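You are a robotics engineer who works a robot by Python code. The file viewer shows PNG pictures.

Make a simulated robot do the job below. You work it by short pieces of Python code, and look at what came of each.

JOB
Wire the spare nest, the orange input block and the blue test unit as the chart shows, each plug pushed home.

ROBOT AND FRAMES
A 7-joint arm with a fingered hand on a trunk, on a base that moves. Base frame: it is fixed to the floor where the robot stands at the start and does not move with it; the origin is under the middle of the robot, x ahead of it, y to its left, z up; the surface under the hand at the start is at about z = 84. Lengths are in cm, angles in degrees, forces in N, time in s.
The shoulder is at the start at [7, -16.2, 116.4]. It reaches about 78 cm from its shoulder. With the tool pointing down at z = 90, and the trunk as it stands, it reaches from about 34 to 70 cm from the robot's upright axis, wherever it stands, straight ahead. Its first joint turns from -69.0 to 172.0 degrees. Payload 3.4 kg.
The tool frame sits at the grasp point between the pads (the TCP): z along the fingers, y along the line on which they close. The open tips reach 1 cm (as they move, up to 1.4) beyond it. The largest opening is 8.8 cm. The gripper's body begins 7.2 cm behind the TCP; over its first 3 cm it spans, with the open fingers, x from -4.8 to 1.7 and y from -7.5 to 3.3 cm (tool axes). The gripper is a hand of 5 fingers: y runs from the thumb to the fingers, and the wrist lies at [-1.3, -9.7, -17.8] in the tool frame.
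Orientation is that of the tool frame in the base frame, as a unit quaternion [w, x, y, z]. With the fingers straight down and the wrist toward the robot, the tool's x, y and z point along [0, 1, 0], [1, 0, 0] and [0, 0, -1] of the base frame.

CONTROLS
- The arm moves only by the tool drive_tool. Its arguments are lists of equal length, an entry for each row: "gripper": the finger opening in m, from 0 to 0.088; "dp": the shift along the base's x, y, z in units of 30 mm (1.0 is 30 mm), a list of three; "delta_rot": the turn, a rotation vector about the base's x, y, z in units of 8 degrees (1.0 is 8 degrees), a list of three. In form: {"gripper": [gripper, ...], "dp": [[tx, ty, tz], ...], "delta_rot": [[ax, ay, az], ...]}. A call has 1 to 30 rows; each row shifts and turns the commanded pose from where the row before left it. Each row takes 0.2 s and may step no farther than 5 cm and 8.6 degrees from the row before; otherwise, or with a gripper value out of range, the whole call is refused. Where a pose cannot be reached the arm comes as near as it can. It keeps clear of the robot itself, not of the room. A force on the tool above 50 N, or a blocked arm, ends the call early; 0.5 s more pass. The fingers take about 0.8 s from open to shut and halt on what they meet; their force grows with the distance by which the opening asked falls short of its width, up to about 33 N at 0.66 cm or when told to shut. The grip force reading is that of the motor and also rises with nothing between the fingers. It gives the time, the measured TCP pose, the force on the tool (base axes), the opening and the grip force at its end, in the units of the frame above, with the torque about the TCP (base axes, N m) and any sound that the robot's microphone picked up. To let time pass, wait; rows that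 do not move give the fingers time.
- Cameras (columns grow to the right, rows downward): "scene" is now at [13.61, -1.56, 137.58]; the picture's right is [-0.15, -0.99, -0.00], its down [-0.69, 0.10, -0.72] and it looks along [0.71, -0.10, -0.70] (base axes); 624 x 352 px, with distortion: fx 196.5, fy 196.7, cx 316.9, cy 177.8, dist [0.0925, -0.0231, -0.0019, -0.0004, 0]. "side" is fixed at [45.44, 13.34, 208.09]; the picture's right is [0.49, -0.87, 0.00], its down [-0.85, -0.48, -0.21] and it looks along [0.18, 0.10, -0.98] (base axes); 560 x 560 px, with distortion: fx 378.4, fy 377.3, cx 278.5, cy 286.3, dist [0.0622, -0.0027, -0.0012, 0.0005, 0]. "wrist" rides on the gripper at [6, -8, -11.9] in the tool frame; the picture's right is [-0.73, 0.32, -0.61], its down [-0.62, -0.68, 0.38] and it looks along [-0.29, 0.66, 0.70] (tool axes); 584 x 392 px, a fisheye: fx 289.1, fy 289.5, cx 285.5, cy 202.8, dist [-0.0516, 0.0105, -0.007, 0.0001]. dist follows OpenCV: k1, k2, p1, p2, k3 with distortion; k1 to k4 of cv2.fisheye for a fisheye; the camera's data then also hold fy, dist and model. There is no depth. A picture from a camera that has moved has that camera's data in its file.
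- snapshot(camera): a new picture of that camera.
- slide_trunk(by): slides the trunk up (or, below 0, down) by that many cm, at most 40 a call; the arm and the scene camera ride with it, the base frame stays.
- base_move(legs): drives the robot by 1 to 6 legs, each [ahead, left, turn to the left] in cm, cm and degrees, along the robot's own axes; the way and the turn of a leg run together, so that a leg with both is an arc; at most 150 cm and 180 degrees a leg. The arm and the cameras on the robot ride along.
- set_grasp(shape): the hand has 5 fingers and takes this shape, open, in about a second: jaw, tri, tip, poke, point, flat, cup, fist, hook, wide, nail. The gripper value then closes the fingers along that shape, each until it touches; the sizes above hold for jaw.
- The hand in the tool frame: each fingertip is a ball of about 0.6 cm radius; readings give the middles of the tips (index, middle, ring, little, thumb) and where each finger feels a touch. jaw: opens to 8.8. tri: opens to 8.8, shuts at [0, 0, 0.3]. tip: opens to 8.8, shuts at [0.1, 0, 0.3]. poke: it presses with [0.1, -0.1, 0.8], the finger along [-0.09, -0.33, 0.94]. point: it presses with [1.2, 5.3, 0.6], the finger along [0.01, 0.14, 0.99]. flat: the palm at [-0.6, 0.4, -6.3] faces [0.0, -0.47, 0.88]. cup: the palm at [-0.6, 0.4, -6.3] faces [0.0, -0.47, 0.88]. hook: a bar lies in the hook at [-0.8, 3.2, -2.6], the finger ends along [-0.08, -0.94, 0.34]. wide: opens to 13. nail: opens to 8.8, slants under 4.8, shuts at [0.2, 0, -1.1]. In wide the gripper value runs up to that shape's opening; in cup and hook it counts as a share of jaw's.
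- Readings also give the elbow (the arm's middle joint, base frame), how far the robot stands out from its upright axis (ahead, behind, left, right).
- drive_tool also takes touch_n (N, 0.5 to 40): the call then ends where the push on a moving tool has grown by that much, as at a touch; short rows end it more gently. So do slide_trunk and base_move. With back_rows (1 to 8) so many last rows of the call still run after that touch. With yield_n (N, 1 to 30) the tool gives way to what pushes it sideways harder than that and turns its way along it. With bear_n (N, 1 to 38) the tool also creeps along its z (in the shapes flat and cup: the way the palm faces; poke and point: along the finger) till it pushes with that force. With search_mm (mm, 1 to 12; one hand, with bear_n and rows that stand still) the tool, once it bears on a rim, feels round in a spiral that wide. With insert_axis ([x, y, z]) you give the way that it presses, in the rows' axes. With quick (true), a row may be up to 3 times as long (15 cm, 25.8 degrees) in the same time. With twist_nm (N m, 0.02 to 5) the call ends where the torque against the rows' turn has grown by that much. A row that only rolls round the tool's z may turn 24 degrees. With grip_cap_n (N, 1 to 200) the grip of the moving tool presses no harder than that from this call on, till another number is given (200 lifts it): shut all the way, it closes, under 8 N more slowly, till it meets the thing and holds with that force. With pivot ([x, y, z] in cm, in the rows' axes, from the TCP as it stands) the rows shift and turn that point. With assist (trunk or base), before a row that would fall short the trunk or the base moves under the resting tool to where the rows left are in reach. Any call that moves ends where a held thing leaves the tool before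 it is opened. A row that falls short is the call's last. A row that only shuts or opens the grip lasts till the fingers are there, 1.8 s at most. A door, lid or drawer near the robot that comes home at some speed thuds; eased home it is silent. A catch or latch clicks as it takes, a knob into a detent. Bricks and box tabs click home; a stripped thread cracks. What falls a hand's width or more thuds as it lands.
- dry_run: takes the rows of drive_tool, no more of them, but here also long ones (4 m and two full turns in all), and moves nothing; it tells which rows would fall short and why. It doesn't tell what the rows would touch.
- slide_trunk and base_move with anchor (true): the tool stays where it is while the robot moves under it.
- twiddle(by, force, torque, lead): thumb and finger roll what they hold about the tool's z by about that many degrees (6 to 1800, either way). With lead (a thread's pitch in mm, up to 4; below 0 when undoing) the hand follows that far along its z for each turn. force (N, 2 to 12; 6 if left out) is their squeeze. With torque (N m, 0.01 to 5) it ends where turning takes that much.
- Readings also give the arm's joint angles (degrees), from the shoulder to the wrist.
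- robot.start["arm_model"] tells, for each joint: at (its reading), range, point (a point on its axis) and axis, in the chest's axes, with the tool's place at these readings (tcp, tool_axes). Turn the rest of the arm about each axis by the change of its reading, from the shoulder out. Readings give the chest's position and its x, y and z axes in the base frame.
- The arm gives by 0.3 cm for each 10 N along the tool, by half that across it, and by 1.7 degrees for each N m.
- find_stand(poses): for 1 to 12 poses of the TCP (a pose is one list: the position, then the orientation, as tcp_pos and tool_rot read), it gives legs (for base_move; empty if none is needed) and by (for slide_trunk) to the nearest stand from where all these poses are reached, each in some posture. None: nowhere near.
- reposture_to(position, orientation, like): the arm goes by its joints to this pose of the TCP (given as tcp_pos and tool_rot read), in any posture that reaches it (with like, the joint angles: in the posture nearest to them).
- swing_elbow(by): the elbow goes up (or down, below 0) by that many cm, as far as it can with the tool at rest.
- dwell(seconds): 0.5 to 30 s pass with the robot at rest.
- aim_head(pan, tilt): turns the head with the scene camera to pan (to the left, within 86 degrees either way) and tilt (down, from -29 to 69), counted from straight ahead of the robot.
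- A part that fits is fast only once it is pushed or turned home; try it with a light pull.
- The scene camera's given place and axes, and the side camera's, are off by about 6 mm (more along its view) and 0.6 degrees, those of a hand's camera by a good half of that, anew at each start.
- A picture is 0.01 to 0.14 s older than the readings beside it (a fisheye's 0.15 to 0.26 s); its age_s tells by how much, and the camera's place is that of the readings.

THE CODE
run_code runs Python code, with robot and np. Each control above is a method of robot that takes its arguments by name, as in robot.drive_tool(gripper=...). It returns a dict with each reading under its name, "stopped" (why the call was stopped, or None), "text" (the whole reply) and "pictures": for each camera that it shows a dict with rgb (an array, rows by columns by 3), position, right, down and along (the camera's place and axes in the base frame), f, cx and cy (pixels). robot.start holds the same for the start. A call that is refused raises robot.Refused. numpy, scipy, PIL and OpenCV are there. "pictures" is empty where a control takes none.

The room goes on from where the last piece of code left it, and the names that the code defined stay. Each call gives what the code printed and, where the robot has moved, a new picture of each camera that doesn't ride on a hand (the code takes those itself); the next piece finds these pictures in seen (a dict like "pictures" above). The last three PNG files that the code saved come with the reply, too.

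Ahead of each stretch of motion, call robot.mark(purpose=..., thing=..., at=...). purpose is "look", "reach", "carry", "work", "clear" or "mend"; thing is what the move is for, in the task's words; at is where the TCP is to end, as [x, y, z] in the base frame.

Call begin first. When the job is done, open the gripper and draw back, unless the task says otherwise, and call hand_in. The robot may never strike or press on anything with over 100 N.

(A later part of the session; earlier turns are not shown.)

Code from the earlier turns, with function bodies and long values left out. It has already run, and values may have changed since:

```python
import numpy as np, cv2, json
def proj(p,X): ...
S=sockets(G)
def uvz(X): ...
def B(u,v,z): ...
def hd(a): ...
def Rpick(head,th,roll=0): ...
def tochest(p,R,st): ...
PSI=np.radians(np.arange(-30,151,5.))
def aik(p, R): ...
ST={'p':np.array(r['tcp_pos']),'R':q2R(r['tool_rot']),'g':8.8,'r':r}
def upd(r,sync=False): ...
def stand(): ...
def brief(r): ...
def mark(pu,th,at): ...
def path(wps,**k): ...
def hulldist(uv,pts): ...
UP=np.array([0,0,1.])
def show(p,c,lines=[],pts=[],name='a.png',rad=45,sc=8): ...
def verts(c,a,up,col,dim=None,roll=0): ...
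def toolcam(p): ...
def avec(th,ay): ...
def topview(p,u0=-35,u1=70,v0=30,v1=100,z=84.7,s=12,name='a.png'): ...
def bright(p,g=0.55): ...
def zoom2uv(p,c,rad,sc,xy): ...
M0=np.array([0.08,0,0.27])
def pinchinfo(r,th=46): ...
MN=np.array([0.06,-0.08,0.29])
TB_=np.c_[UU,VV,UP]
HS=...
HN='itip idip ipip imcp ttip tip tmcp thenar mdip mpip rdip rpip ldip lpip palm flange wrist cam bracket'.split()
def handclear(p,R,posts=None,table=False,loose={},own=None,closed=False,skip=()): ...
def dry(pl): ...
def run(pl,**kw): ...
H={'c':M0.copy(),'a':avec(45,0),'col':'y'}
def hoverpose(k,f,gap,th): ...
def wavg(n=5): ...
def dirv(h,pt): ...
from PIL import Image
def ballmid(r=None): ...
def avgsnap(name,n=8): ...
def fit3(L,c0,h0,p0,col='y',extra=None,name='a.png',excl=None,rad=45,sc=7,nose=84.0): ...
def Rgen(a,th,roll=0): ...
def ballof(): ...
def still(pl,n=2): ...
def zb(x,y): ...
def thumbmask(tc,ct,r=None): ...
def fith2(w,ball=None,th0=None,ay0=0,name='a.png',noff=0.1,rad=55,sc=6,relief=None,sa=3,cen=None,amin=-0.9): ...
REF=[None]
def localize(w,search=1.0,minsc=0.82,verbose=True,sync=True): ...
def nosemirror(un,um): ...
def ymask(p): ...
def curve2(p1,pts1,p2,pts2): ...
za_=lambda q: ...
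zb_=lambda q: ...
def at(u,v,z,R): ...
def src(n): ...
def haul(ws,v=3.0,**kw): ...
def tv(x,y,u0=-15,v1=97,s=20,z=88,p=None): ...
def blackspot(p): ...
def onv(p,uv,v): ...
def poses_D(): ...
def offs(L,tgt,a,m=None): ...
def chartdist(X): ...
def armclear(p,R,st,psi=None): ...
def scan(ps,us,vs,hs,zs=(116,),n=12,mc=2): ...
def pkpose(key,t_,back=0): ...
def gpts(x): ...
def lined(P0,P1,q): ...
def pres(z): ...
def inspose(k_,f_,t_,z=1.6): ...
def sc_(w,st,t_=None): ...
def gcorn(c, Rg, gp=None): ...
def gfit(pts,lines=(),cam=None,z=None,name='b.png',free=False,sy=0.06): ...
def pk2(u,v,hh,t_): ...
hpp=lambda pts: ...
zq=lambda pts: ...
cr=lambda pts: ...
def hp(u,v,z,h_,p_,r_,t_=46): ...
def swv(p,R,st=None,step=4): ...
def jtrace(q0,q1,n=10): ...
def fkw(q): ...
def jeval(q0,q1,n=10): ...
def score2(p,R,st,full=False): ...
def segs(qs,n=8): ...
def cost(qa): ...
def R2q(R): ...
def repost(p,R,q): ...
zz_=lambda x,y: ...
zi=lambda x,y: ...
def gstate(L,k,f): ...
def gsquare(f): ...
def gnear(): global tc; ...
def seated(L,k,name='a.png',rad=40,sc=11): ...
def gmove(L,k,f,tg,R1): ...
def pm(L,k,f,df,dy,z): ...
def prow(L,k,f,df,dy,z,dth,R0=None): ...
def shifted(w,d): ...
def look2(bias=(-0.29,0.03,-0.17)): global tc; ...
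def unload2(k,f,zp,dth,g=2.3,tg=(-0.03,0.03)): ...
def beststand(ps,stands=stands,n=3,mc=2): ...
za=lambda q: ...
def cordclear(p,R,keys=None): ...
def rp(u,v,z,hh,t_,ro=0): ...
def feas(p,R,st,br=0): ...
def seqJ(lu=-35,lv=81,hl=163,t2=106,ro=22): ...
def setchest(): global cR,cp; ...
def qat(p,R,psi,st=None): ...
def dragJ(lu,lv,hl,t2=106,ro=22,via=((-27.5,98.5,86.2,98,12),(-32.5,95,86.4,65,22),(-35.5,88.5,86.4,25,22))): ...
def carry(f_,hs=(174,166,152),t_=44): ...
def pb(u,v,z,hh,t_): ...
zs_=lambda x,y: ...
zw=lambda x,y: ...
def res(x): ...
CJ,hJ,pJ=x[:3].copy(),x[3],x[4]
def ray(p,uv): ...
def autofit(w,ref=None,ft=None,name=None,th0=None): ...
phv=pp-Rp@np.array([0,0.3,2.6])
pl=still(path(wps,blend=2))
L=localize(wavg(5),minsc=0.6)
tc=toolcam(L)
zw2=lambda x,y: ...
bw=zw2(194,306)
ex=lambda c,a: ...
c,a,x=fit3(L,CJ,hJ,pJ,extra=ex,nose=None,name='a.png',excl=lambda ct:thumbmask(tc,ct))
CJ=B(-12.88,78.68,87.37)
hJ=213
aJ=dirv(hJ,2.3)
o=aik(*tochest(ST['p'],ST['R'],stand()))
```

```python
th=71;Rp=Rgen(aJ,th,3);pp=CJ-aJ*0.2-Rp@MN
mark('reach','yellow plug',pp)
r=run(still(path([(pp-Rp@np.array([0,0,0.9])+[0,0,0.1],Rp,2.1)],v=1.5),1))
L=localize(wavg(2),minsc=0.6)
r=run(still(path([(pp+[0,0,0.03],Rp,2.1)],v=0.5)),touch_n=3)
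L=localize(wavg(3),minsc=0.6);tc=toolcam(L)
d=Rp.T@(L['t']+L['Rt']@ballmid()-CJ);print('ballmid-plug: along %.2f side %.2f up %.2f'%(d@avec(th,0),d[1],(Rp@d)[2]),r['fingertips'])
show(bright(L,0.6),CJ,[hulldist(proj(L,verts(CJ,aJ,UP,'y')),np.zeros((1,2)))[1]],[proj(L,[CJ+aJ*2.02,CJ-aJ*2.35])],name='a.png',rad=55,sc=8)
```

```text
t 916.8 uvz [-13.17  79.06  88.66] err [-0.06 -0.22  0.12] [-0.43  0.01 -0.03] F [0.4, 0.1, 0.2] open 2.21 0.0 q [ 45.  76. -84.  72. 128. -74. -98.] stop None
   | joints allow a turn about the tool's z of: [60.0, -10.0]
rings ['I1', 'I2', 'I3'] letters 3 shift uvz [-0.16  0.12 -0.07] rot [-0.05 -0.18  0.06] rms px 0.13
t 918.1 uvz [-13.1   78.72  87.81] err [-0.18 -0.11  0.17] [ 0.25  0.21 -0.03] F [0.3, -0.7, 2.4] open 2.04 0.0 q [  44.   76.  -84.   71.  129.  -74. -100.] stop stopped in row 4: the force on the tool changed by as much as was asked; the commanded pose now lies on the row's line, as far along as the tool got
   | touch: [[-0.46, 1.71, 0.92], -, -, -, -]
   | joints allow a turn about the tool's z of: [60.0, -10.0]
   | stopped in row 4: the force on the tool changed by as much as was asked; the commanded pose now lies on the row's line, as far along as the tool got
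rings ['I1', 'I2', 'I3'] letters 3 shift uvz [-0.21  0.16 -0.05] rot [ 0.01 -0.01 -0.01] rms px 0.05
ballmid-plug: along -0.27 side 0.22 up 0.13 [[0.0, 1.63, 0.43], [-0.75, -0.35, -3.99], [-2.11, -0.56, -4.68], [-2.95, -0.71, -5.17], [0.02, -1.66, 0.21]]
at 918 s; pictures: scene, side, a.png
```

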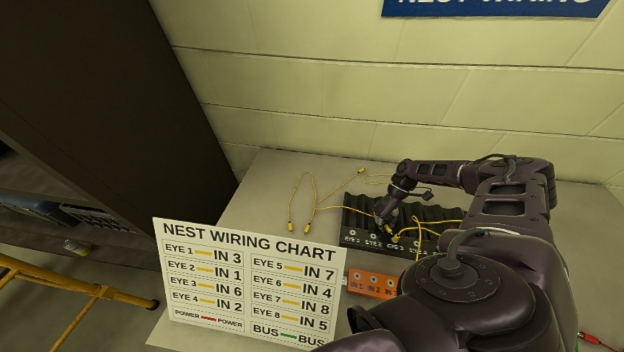

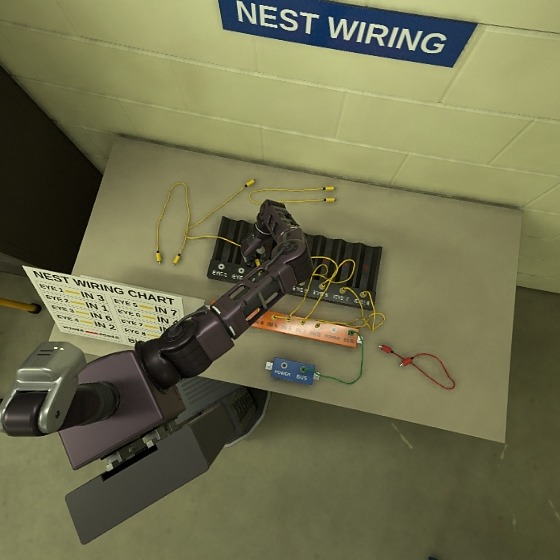

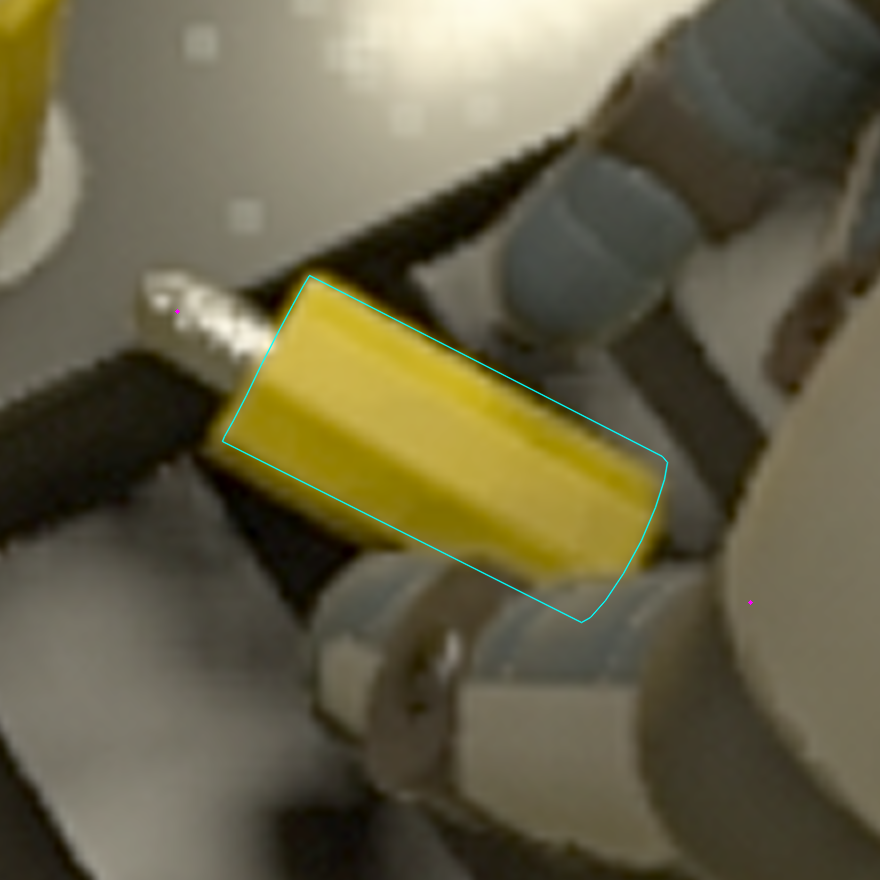

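```python
R1=Rgen(aJ,th,1);p1=CJ+[0,0,0.02]-aJ*0.22+R1@np.array([0,-0.03,0])-R1@np.array([0.06,-0.1,0.3])
print(uvz(p1-ST['p']))
r=run([(p1+[0,0,0.05],R1,2.1)]+[(p1,R1,0)]*4,grip_cap_n=3.6);pinchinfo(r,th)
L=localize(wavg(3),minsc=0.6);tc=toolcam(L)
d=Rp.T@(L['t']+L['Rt']@ballmid()-CJ);print('ballmid-plug: along %.2f side %.2f up %.2f'%(d@avec(th,0),d[1],(Rp@d)[2]),r['fingertips'])
show(bright(L,0.6),CJ,[hulldist(proj(L,verts(CJ,aJ,UP,'y')),np.zeros((1,2)))[1]],[proj(L,[CJ+aJ*2.02,CJ-aJ*2.35])],name='a.png',rad=55,sc=8)
```

```text
[ 0.16  0.09 -0.16]
t 919.9 uvz [-13.14  78.96  87.83] err [-0.   -0.01  0.19] [0.27 0.03 0.02] F [0.3, 0.6, 5.7] open 0.8 3.6 q [  43.   75.  -83.   68.  131.  -75. -102.] stop None
   | mean force: [-0.14, 1.05, 5.29]
   | touch: [[-0.13, 0.75, 0.69], -, -, -, [0.02, -0.8, 0.35]]
   | joints allow a turn about the tool's z of: [60.0, -10.0]
   index centre f 0.10 y 0.92 a 0.12 contact-centre f 0.37 y -0.17 a -0.18
   thumb centre f 0.03 y -1.27 a -0.04 contact-centre f 0.07 y 0.47 a 0.01
rings ['E4', 'I1', 'I2', 'I3'] letters 0 shift uvz [-0.2   0.03 -0.12] rot [-0.01 -0.06 -0.06] rms px 0.07
ballmid-plug: along -0.30 side -0.01 up 0.06 [[0.16, 0.92, 0.4], [-0.85, -0.29, -4.46], [-2.11, -0.57, -5.1], [-3.05, -0.71, -5.64], [0.03, -1.27, 0.28]]
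at 920 s; pictures: scene, side, a.png
```

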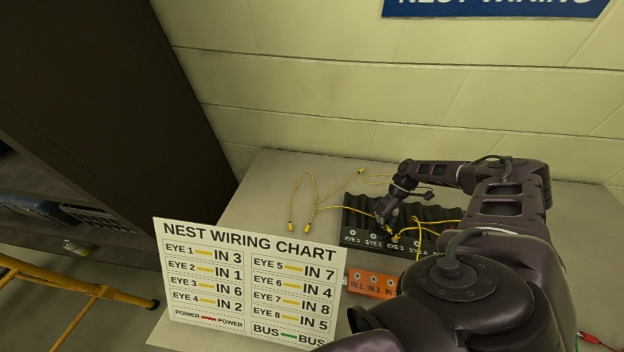

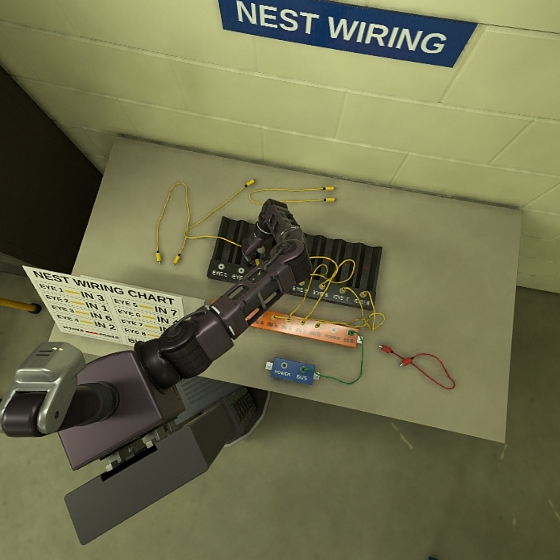

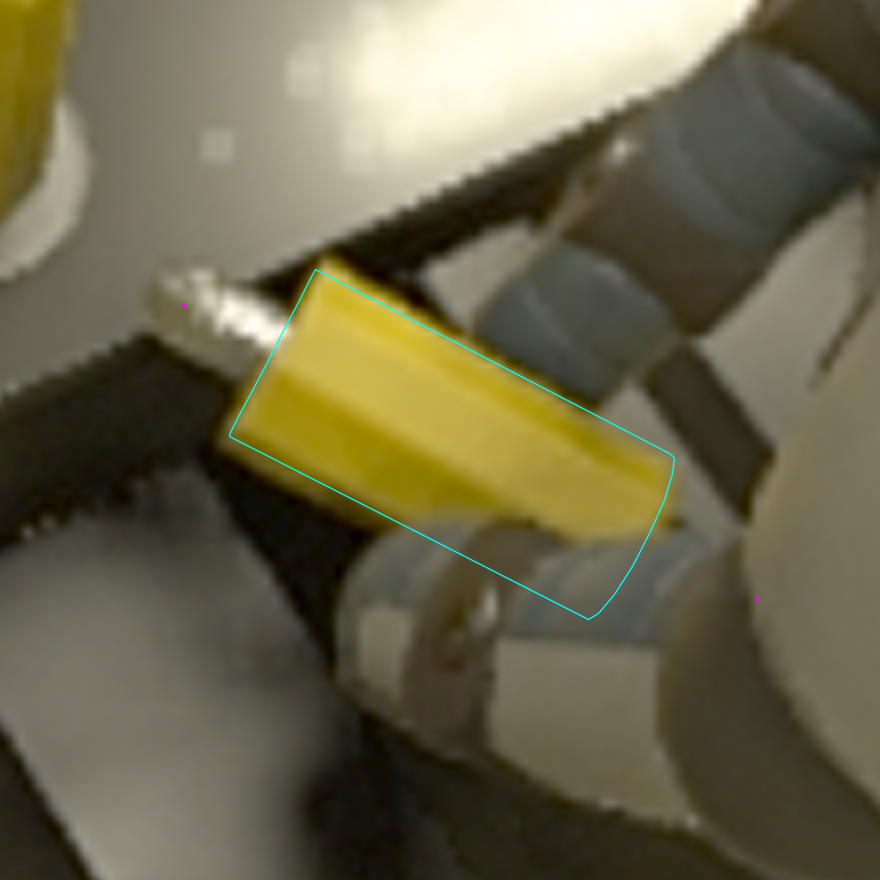

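```python
bm=np.array([0.08,-0.12,0.32])
def pb(u,v,z,hh,t_): R=Rpick(hh,t_);return (B(u,v,z)-R@bm,R,0)
wps=[pb(-13.3,78.8,88.3,212,69),pb(-15.5,77,88.6,200,68),pb(-17.8,74.6,87.95,180,66),pb(-19,73.8,87.84,168,52),pb(-19.6,73.5,87.82,160,40)]
pl=still(path(wps,blend=0.8,v=1.6));print(len(pl),dry(pl),[handclear(p,R,closed=True)[0] for p,R,_ in pl])
mark('mend','yellow plug, laid on the bar beside EYE2',pl[-1][0])
r=run(pl,grip_cap_n=3.6);th=44;pinchinfo(r,th);REF[0]=None
L=localize(wavg(4));tc=toolcam(L);print(uvz(L['t']+L['Rt']@ballmid()))
show(bright(tc,0.7),M0+avec(46,0)*1.2,[],[],'b.png',rad=55,sc=8)
Image.fromarray(cv2.resize(L['rgb'],None,fx=2,fy=2,interpolation=cv2.INTER_CUBIC)).save('c.png')
topview(avgsnap('side',5),u0=-60,u1=20,v0=55,v1=115,z=86.5,s=13,name='a.png')
```

```text
13 True [0.7, 0.6, 0.7, 0.5, 0.3, 0.1, 0.0, 0.0, -0.0, -0.0, -0.1, -0.1, -0.1]
t 922.6 uvz [-19.16  73.73  88.21] err [ 0.05 -0.46  0.25] [-0.32  0.57 -0.03] F [2.3, -0.8, 8.5] open 1.07 3.4 q [ 16.  76. -67.  73. 165. -62. -72.] stop None
   | mean force: [2.04, -1.19, 9.29]
   | touch: [[-0.09, 0.58, 0.6], -, -, -, [-0.03, -1.14, 0.45]]
   | joints allow a turn about the tool's z of: [40.0, -20.0]
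   index centre f 0.03 y 0.83 a 0.06 contact-centre f 0.32 y -0.25 a 0.06
   thumb centre f -0.18 y -1.41 a 0.03 contact-centre f 0.38 y 0.27 a 0.02
rings ['I1', 'I2', 'I3'] letters 0 shift uvz [-0.22  0.21 -0.15] rot [ 0.05 -0.02  0.02] rms px 0.06
[-19.29  73.6   88.01]
at 923 s; pictures: scene, side, b.png, c.png, a.png
```

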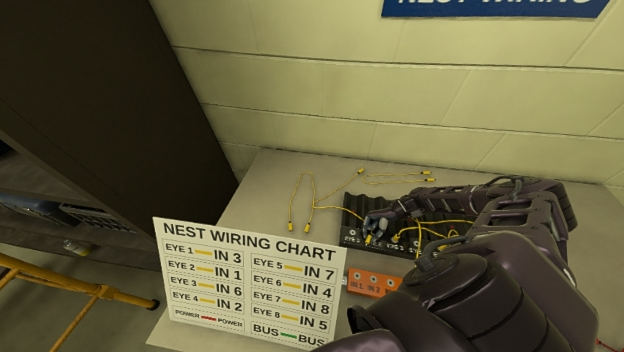

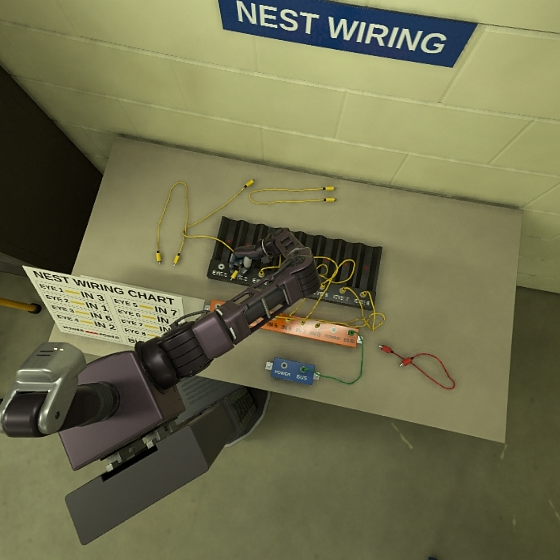

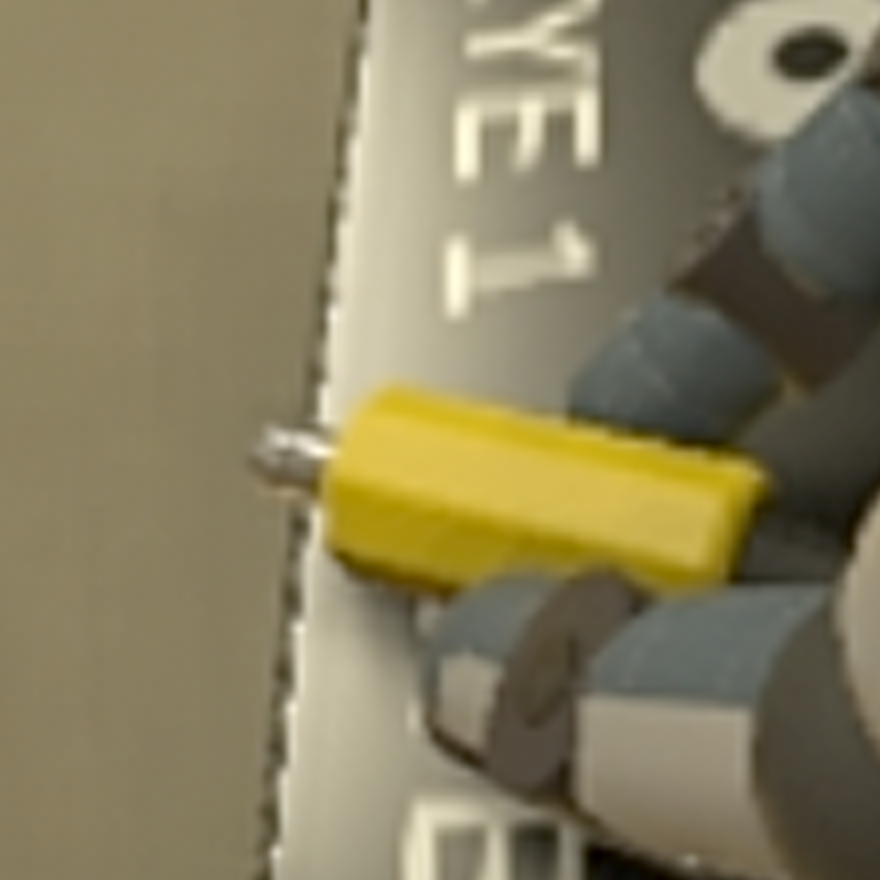

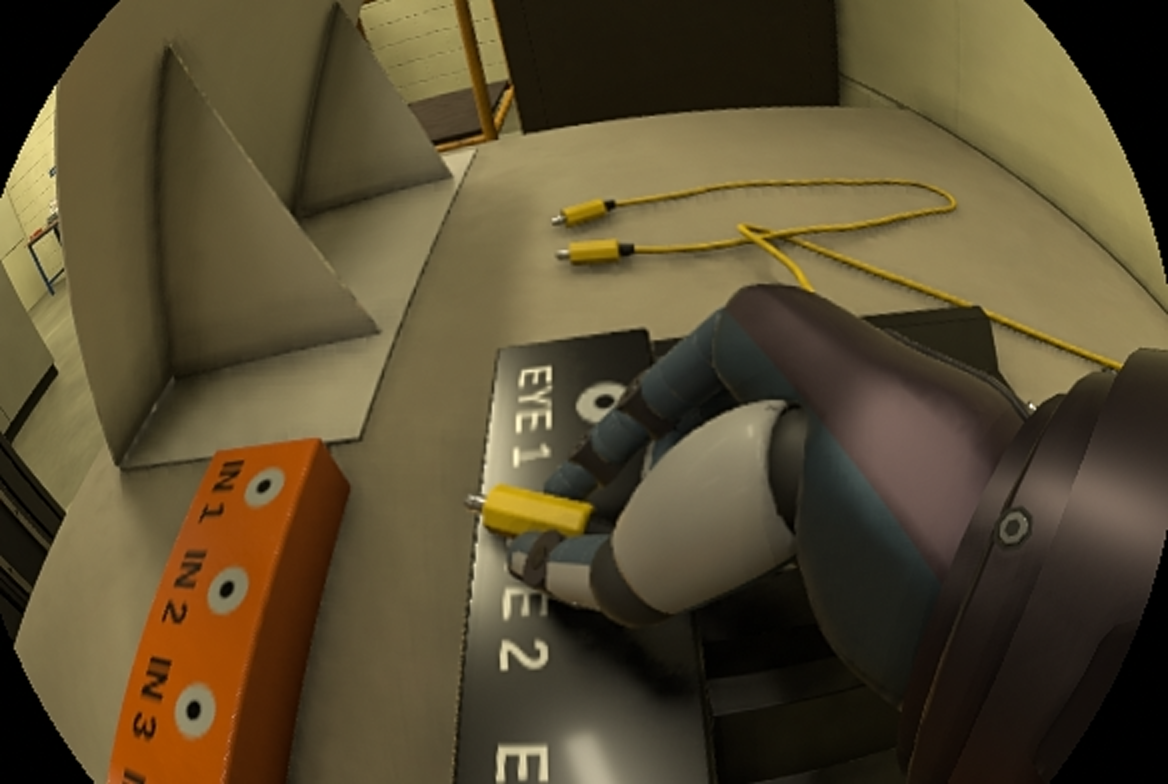

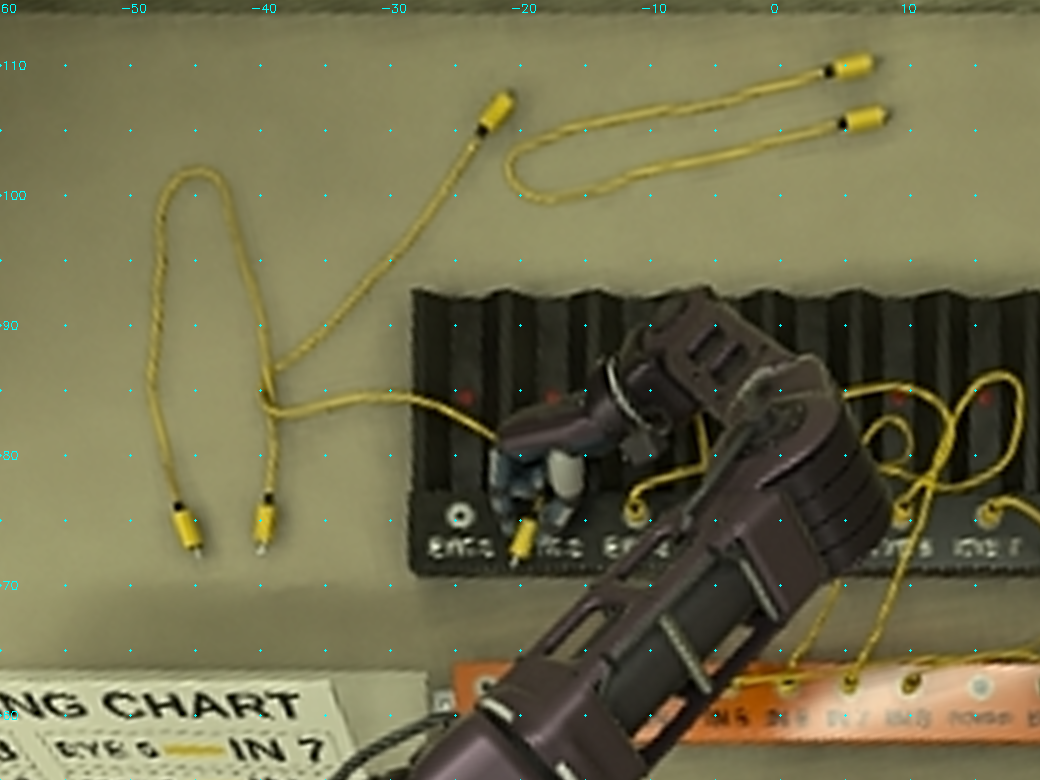

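```python
r=ST['r'];F=np.array(r['wrist_force']);T=np.array(r['torque'])*100;p_=np.cross(F,T)/(F@F);print(F,T,'line through',uvz(p_),'tool',ST['R'].T@p_,'dir',uvz(F/np.linalg.norm(F)))
print(r['fingertips']);print(list(zip(HN,HS.round(1).tolist())))
print([(s_,q) for s_,q in feas(*pb(-19.5,73.5,87.8,160,47)[:2],stand())][::2])
o=aik(*tochest(ST['p'],ST['R'],stand()));print(r['elbow'],[(int(np.degrees(PSI[i])),round(float(o[2][i,2]+stand()[3]),1)) for i in range(len(PSI)) if 50<np.degrees(PSI[i])<130][::2])
H['c']=ballmid()+avec(44,0)*0.3;H['a']=avec(44,0);x=fith2(L,ball=zb(283,458),th0=44,name='a.png',noff=0.2)
```

```text
[ 2.3 -0.8  8.5] [4. 3. 5.] line through [-0.39 -0.28  0.13] tool [0.35 0.27 0.22] dir [0.16 0.22 0.96]
[[0.1, 0.83, 0.34], [-0.68, -0.31, -4.49], [-2.05, -0.49, -5.13], [-3.11, -0.58, -5.57], [0.23, -1.41, 0.17]]
[('itip', [0.0, 2.2, 0.3, 0.7]), ('idip', [0.2, 2.9, -1.3, 0.8]), ('ipip', [0.5, 3.3, -3.2, 0.9]), ('imcp', [0.9, 2.3, -6.0, 1.1]), ('ttip', [0.0, -2.2, 0.2, 0.7]), ('tip', [0.2, -2.9, -1.6, 0.8]), ('tmcp', [0.3, -3.2, -4.0, 1.1]), ('thenar', [0.2, -3.2, -7.0, 1.7]), ('mdip', [-0.9, 0.5, -2.9, 0.8]), ('mpip', [-0.8, 2.2, -3.2, 0.8]), ('rdip', [-2.2, 0.3, -3.5, 0.8]), ('rpip', [-2.3, 2.0, -3.6, 0.8]), ('ldip', [-3.3, 0.2, -4.3, 0.7]), ('lpip', [-3.7, 1.6, -4.3, 0.7]), ('palm', [-1.3, -1.0, -8.5, 3.3]), ('flange', [-1.3, -5.5, -12.3, 4.0]), ('wrist', [-1.3, -9.7, -17.8, 4.5]), ('cam', [6.4, -8.8, -12.7, 2.1]), ('bracket', [3.8, -7.5, -13.0, 1.0])]
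[(59, [-19, 52, 8, 79, 113, -77, -47]), (70, [-20, 58, 1, 79, 121, -71, -50]), (80, [-19, 64, -8, 79, 130, -65, -54]), (90, [-16, 70, -19, 79, 140, -60, -60]), (100, [-7, 75, -36, 79, 151, -56, -66])]
[66.64, 19.3, 119.17] [(55, 108.7), (65, 110.6), (75, 112.5), (85, 114.4), (95, 116.2), (105, 117.9), (115, 119.4), (125, 120.7)]
in hand c [ 0.26 -0.28  0.6 ] theta 43.9 ay -1.2 W 1.34 cost 3.5 along 0.32
at 923 s; pictures: a.png
```

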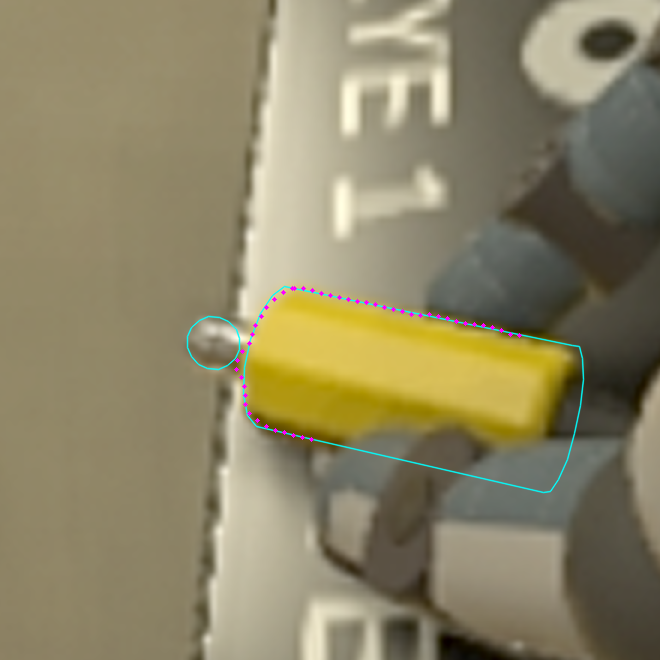

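```python
c_=L['t']+L['Rt']@H['c'];bw=zb(283,458)
ex=lambda c,a:list((proj(L,c+a*2.02)[0]-bw)/0.4)+[np.degrees(np.arcsin(a[2]))/1.5,(c[2]-87.8)/0.03]
c,a,x=fit3(L,c_,160,0,extra=ex,nose=None,name='a.png',excl=lambda ct:thumbmask(tc,ct))
print('pinch rel plug',uvz(L['t']+L['Rt']@ballmid()-c))
R1=Rpick(x[3],41);p1=c-a*0.22+[0,0,-0.03]-R1@np.array([0.06,-0.1,0.3]);print(uvz(p1-ST['p']))
mark('mend','yellow plug, new grip on the bar',p1)
r=run([(p1+[0,0,0.12],R1,1.9),(p1+[0,0,0.03],R1,1.9),(p1,R1,1.9)]+[(p1,R1,0)]*3,grip_cap_n=3.6);th=41;pinchinfo(r,th)
L=localize(wavg(4));tc=toolcam(L);print(uvz(L['t']+L['Rt']@ballmid()))
show(bright(tc,0.7),M0+avec(46,0)*1.2,[],[],'b.png',rad=55,sc=8)
```

```text
centre [-19.5   73.22  87.8 ] head 159.7 pitch 1.1 W 1.32 cost 3.8
pinch rel plug [0.21 0.38 0.21]
[ 0.03 -0.27 -0.13]
t 924.2 uvz [-19.43  73.43  88.25] err [-0.26 -0.08  0.33] [ 0.18  0.28 -0.08] F [2.9, 0.4, 9.9] open 1.06 3.5 q [ 10.  77. -60.  76. 163. -59. -72.] stop None
   | mean force: [2.7, 0.39, 10.54]
   | touch: [[-0.08, 0.87, 0.68], -, -, -, [-0.08, -1.14, 0.63]]
   | joints allow a turn about the tool's z of: [40.0, -20.0]
   index centre f -0.02 y 0.94 a 0.06 contact-centre f 0.41 y -0.07 a 0.15
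   thumb centre f -0.02 y -1.29 a 0.15 contact-centre f 0.37 y 0.15 a 0.02
rings ['I1', 'I2', 'I3'] letters 0 shift uvz [-0.22  0.25 -0.14] rot [ 0.02 -0.03 -0.01] rms px 0.03
[-19.57  73.28  87.99]
at 924 s; pictures: scene, side, a.png, b.png
```

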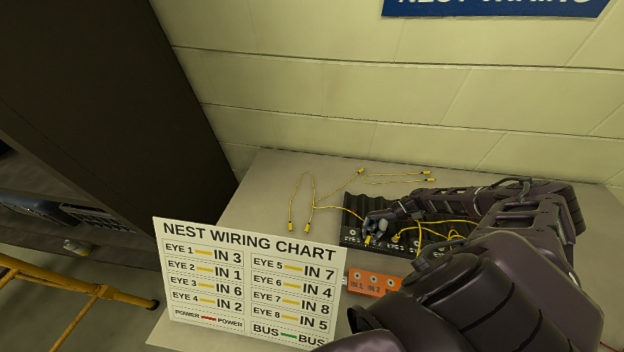

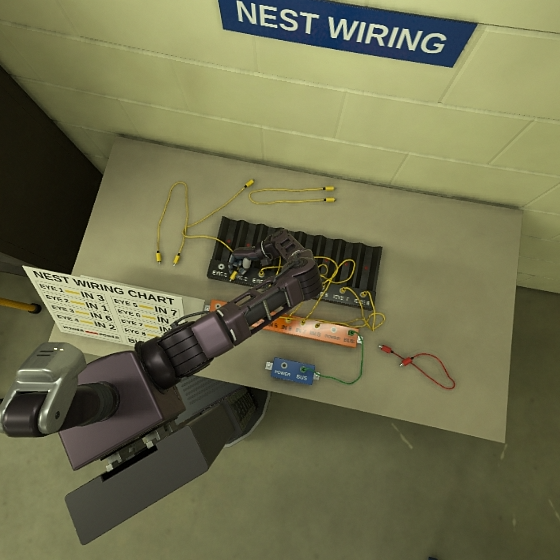

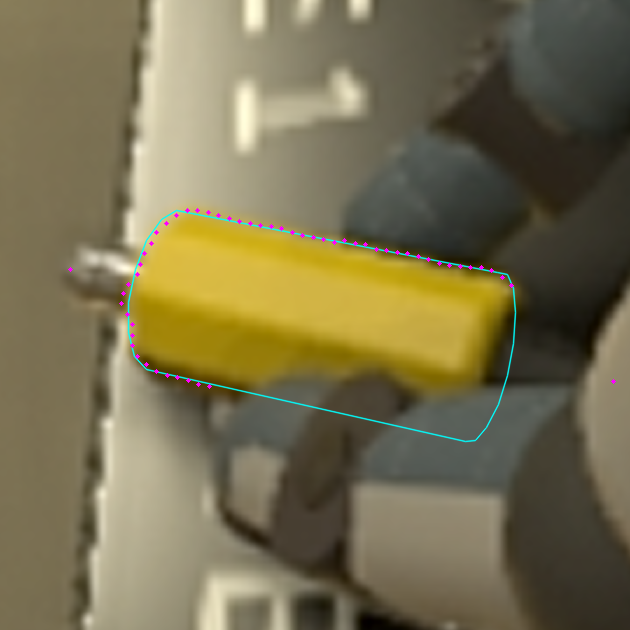

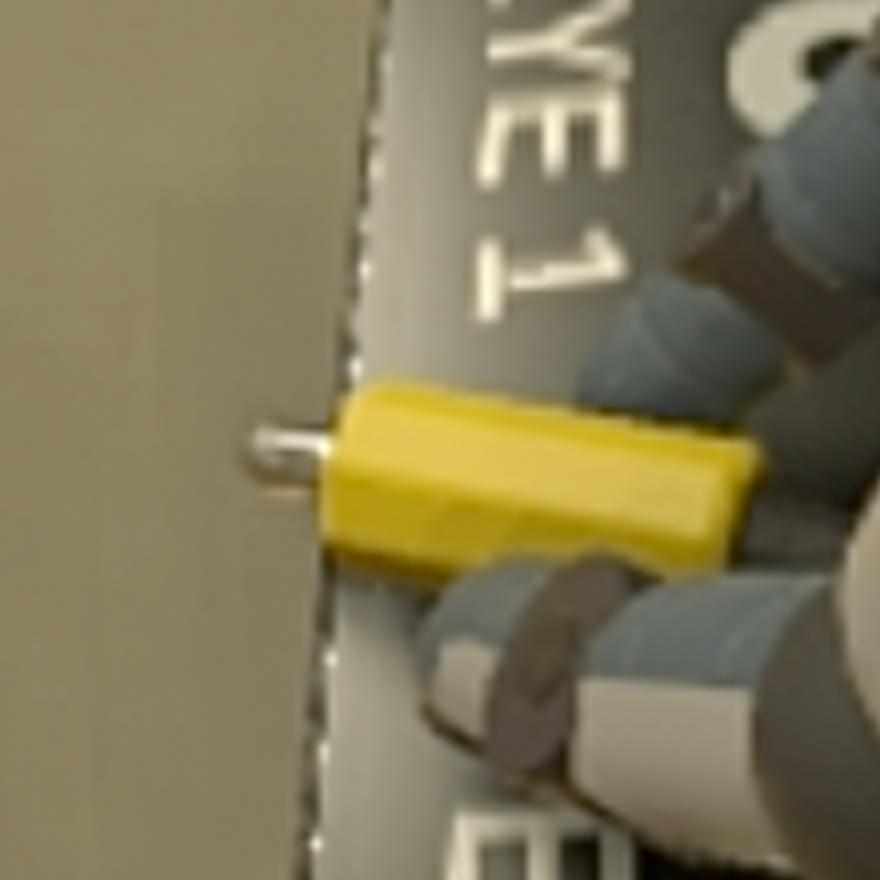

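```python
r=run([(ST['p']+[0,0,0.27],ST['R'],0)]*3,grip_cap_n=3.6);pinchinfo(r,th)
r=robot.swing_elbow(by=-7);upd(r,True);brief(r);pinchinfo(r,th)
L=localize(wavg(4),minsc=0.7);tc=toolcam(L);print(uvz(L['t']+L['Rt']@ballmid()))
show(bright(tc,0.7),M0+avec(46,0)*1.2,[],[],'b.png',rad=55,sc=8)
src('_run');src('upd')
```

```text
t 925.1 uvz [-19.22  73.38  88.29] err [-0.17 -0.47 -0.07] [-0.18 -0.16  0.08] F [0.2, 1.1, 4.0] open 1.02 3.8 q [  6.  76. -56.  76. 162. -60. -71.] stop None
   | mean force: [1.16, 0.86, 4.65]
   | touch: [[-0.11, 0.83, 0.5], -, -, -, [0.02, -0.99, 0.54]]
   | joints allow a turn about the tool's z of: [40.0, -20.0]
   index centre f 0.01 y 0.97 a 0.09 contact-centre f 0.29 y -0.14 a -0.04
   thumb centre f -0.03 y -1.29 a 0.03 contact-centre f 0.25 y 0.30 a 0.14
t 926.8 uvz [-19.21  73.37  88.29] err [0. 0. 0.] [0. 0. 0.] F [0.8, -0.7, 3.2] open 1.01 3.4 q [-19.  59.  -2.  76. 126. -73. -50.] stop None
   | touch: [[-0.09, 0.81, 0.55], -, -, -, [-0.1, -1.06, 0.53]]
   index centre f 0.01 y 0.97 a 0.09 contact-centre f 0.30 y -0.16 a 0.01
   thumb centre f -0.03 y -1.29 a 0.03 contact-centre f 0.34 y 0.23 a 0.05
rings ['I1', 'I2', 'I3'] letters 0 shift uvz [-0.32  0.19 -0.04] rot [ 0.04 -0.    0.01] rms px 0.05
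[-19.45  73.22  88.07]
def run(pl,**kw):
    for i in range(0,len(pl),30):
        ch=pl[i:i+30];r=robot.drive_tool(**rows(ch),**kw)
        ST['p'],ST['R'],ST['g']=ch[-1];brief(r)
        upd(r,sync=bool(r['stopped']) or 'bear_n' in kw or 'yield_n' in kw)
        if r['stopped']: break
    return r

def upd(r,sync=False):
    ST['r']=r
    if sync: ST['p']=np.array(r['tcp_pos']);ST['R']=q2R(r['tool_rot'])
at 927 s; pictures: scene, side, b.png
```

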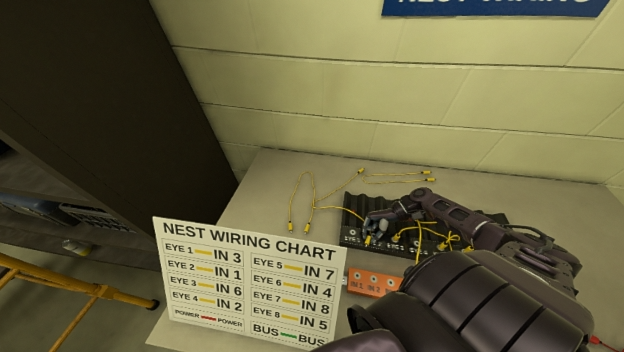

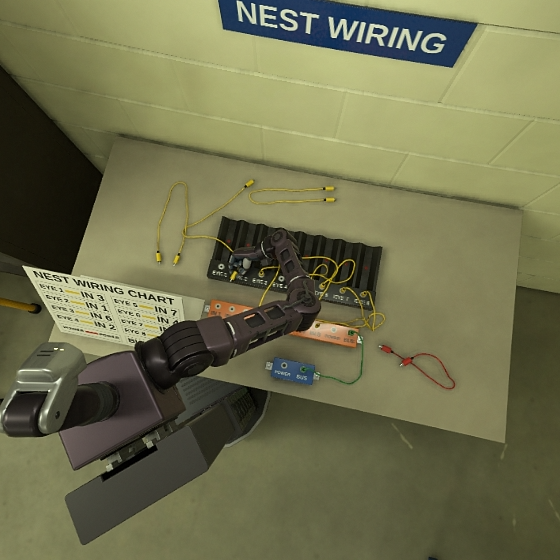

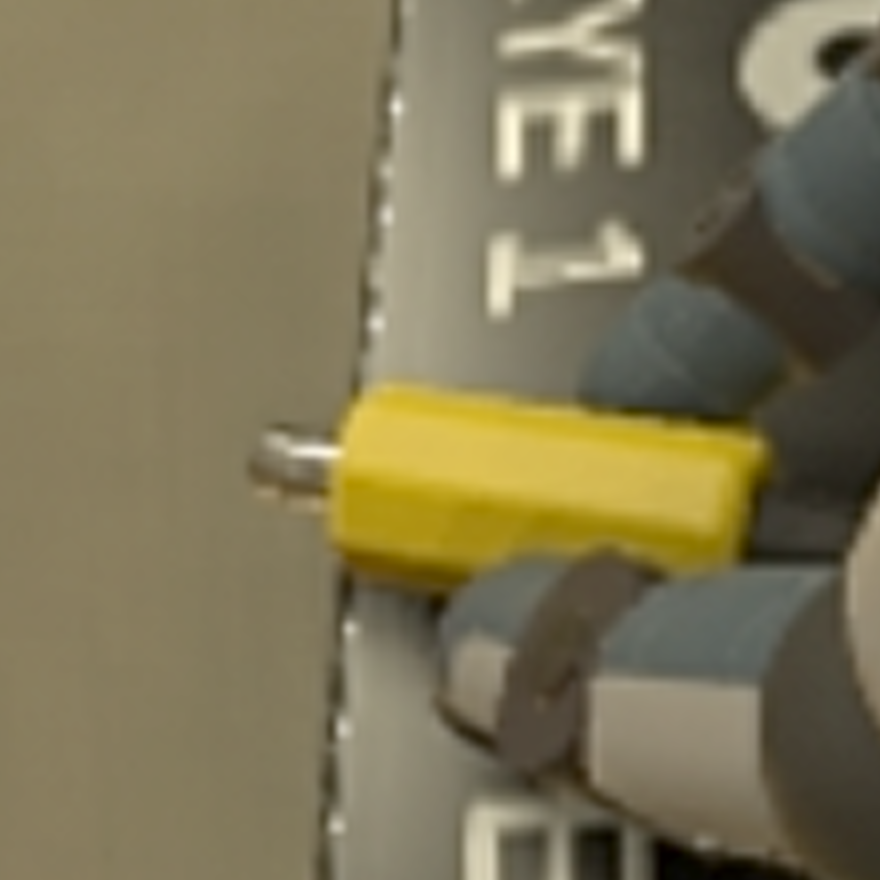

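```python
show(bright(L,0.8),B(-21,74,87.2),[proj(L,[S[q]+0.9*hd(a_) for a_ in range(0,361,15)]) for q in ('E1',)]+[proj(L,[B(u,71,87.16) for u in np.arange(-28,-10,1.)])],name='a.png',rad=110,sc=4)
mark('carry','yellow plug to EYE2',S['E2']+[0,0,3])
r=run([(ST['p']+[0,0,0.35],ST['R'],0)]*3,grip_cap_n=3.8);pinchinfo(r,th)
L=localize(wavg(2),minsc=0.7);tc=toolcam(L);print(uvz(L['t']+L['Rt']@ballmid()))
show(bright(tc,0.7),M0+avec(46,0)*1.2,[],[],'b.png',rad=55,sc=8)
```

```text
t 927.5 uvz [-19.16  73.16  88.35] err [-0.29 -0.44 -0.17] [-0.03  0.1   0.12] F [0.5, 1.0, -0.5] open 0.83 2.9 q [-20.  60.  -3.  77. 128. -72. -51.] stop None
   | mean force: [0.12, -0.02, 0.07]
   | touch: [[0.01, 0.55, 0.25], -, -, -, [-0.01, -0.8, 0.42]]
   | joints allow a turn about the tool's z of: [110.0, -10.0]
   index centre f 0.11 y 1.06 a 0.09 contact-centre f -0.07 y -0.51 a -0.15
   thumb centre f 0.03 y -1.36 a 0.03 contact-centre f 0.14 y 0.56 a 0.02
rings ['I1', 'I2', 'I3'] letters 0 shift uvz [-0.36  0.18 -0.05] rot [ 0.02 -0.01 -0.01] rms px 0.03
[-19.45  73.14  88.13]
at 928 s; pictures: scene, side, a.png, b.png
```

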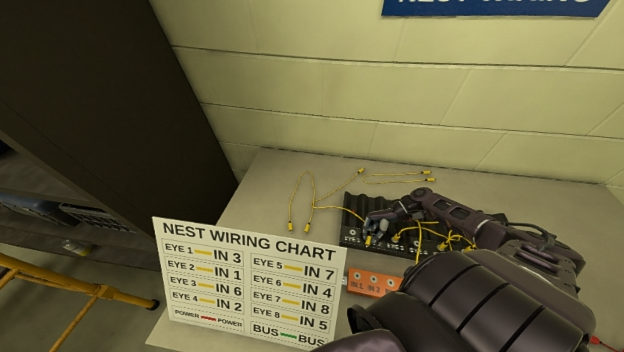

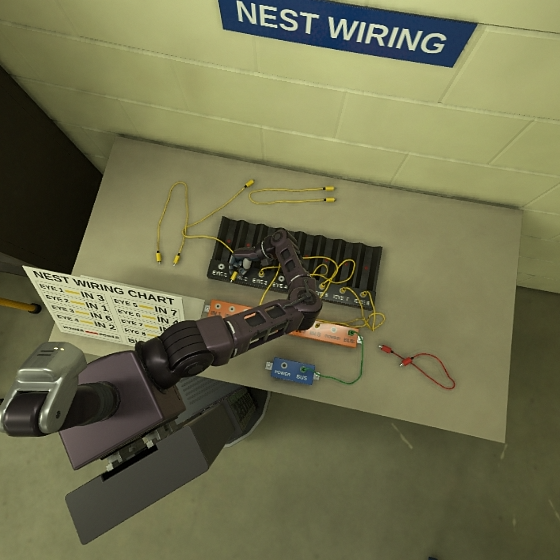

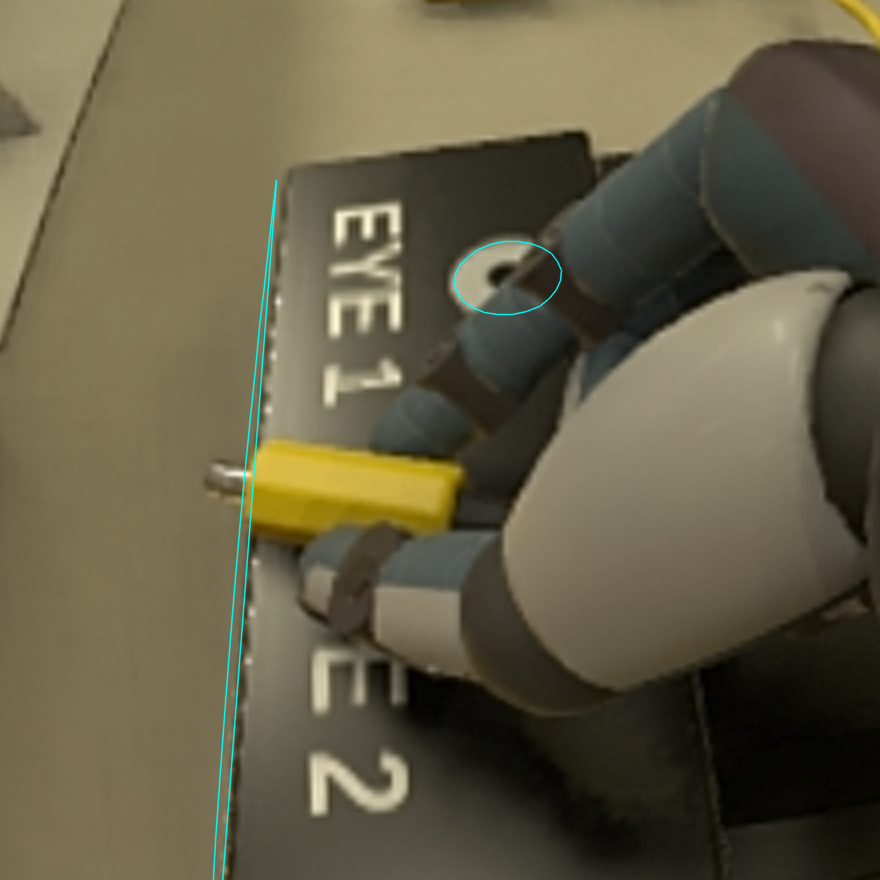

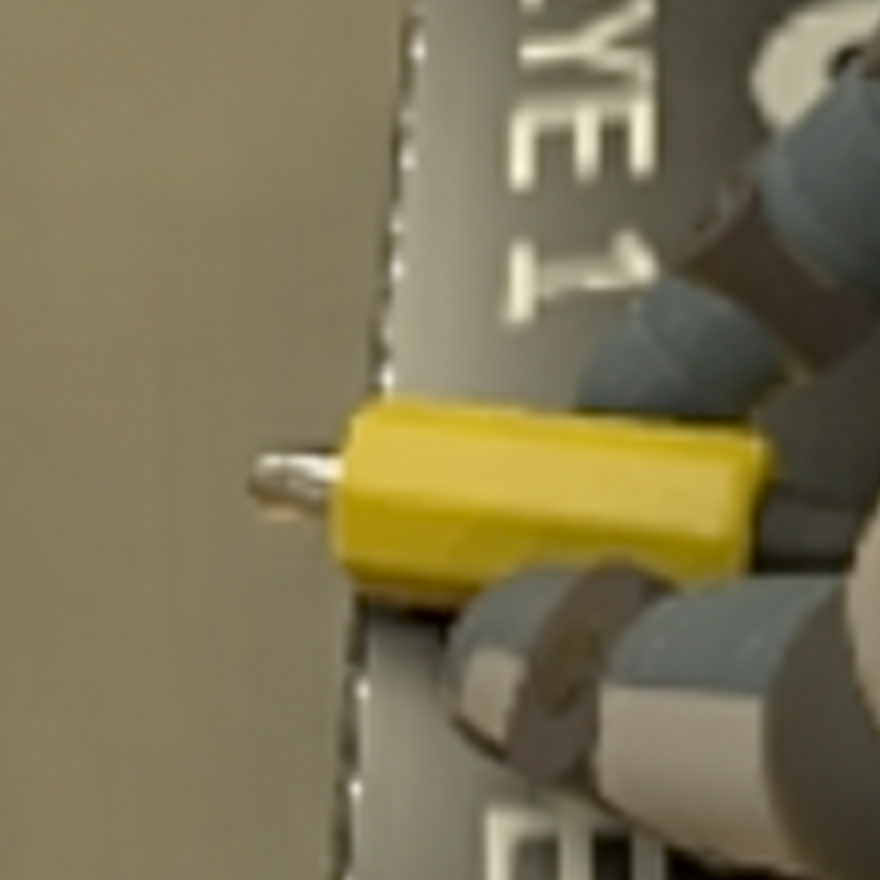

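```python
H['c']=ballmid()+avec(42,0)*0.3;H['a']=avec(42,0);x=fith2(L,ball=zb(282,482),th0=42,name='a.png',noff=0.05);Href=(H['c'].copy(),H['a'].copy())
ok,c,a,s=autofit(L);print(ok,s.x,c+a*2.02-ballof())
k='E2'
for f in (-38,-42,-46):
    th=43;ph,Rh=hoverpose(k,f,0.8,th)
    wps=[hp(-19.3,73.2,89.3,156,12,0,42)+(0,),hp(-18.6,73.8,90.8,148,42,0,th)+(0,),(ph+[0,0,0.5],Rh,0),(ph,Rh,0)]
    pl=still(path(wps,blend=1.5,w=8.4));X=(ph+HS[:,:3]@Rh.T)@TB_
    print(f,len(pl),dry(pl),armclear(ph,Rh,stand(),65),(chartdist(X)-HS[:,3]).min().round(1),min(handclear(p,R,closed=True) for p,R,_ in pl[2:]),[(s_,q[5]) for s_,q in feas(ph,Rh,stand())][-8::2])
print([round(float((p+R@ballof())[2]-87.16),1) for p,R,_ in pl])
```

```text
in hand c [ 0.25 -0.19  0.64] theta 40.1 ay -6.2 W 1.34 cost 4.3 along 0.33
True [-0.98  0.09 -0.02 -0.    0.    1.33] [-0.04  0.01  0.01]
-38 16 True 4.2 5.7 (1.4, 'itip/2') [(65, -63), (75, -67), (85, -72), (95, -76)]
-42 16 True 3.2 4.7 (1.4, 'itip/2') [(50, -64), (59, -67), (70, -71), (80, -75)]
-46 16 True 2.1 3.7 (1.4, 'itip/2') [(35, -64), (45, -67), (55, -71), (65, -75)]
[1.0, 1.2, 1.5, 1.5, 1.6, 1.8, 1.8, 1.7, 1.5, 1.5, 1.5, 1.5, 1.5, 1.0, 1.0, 1.0]
at 928 s; pictures: scene, side, a.png
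```

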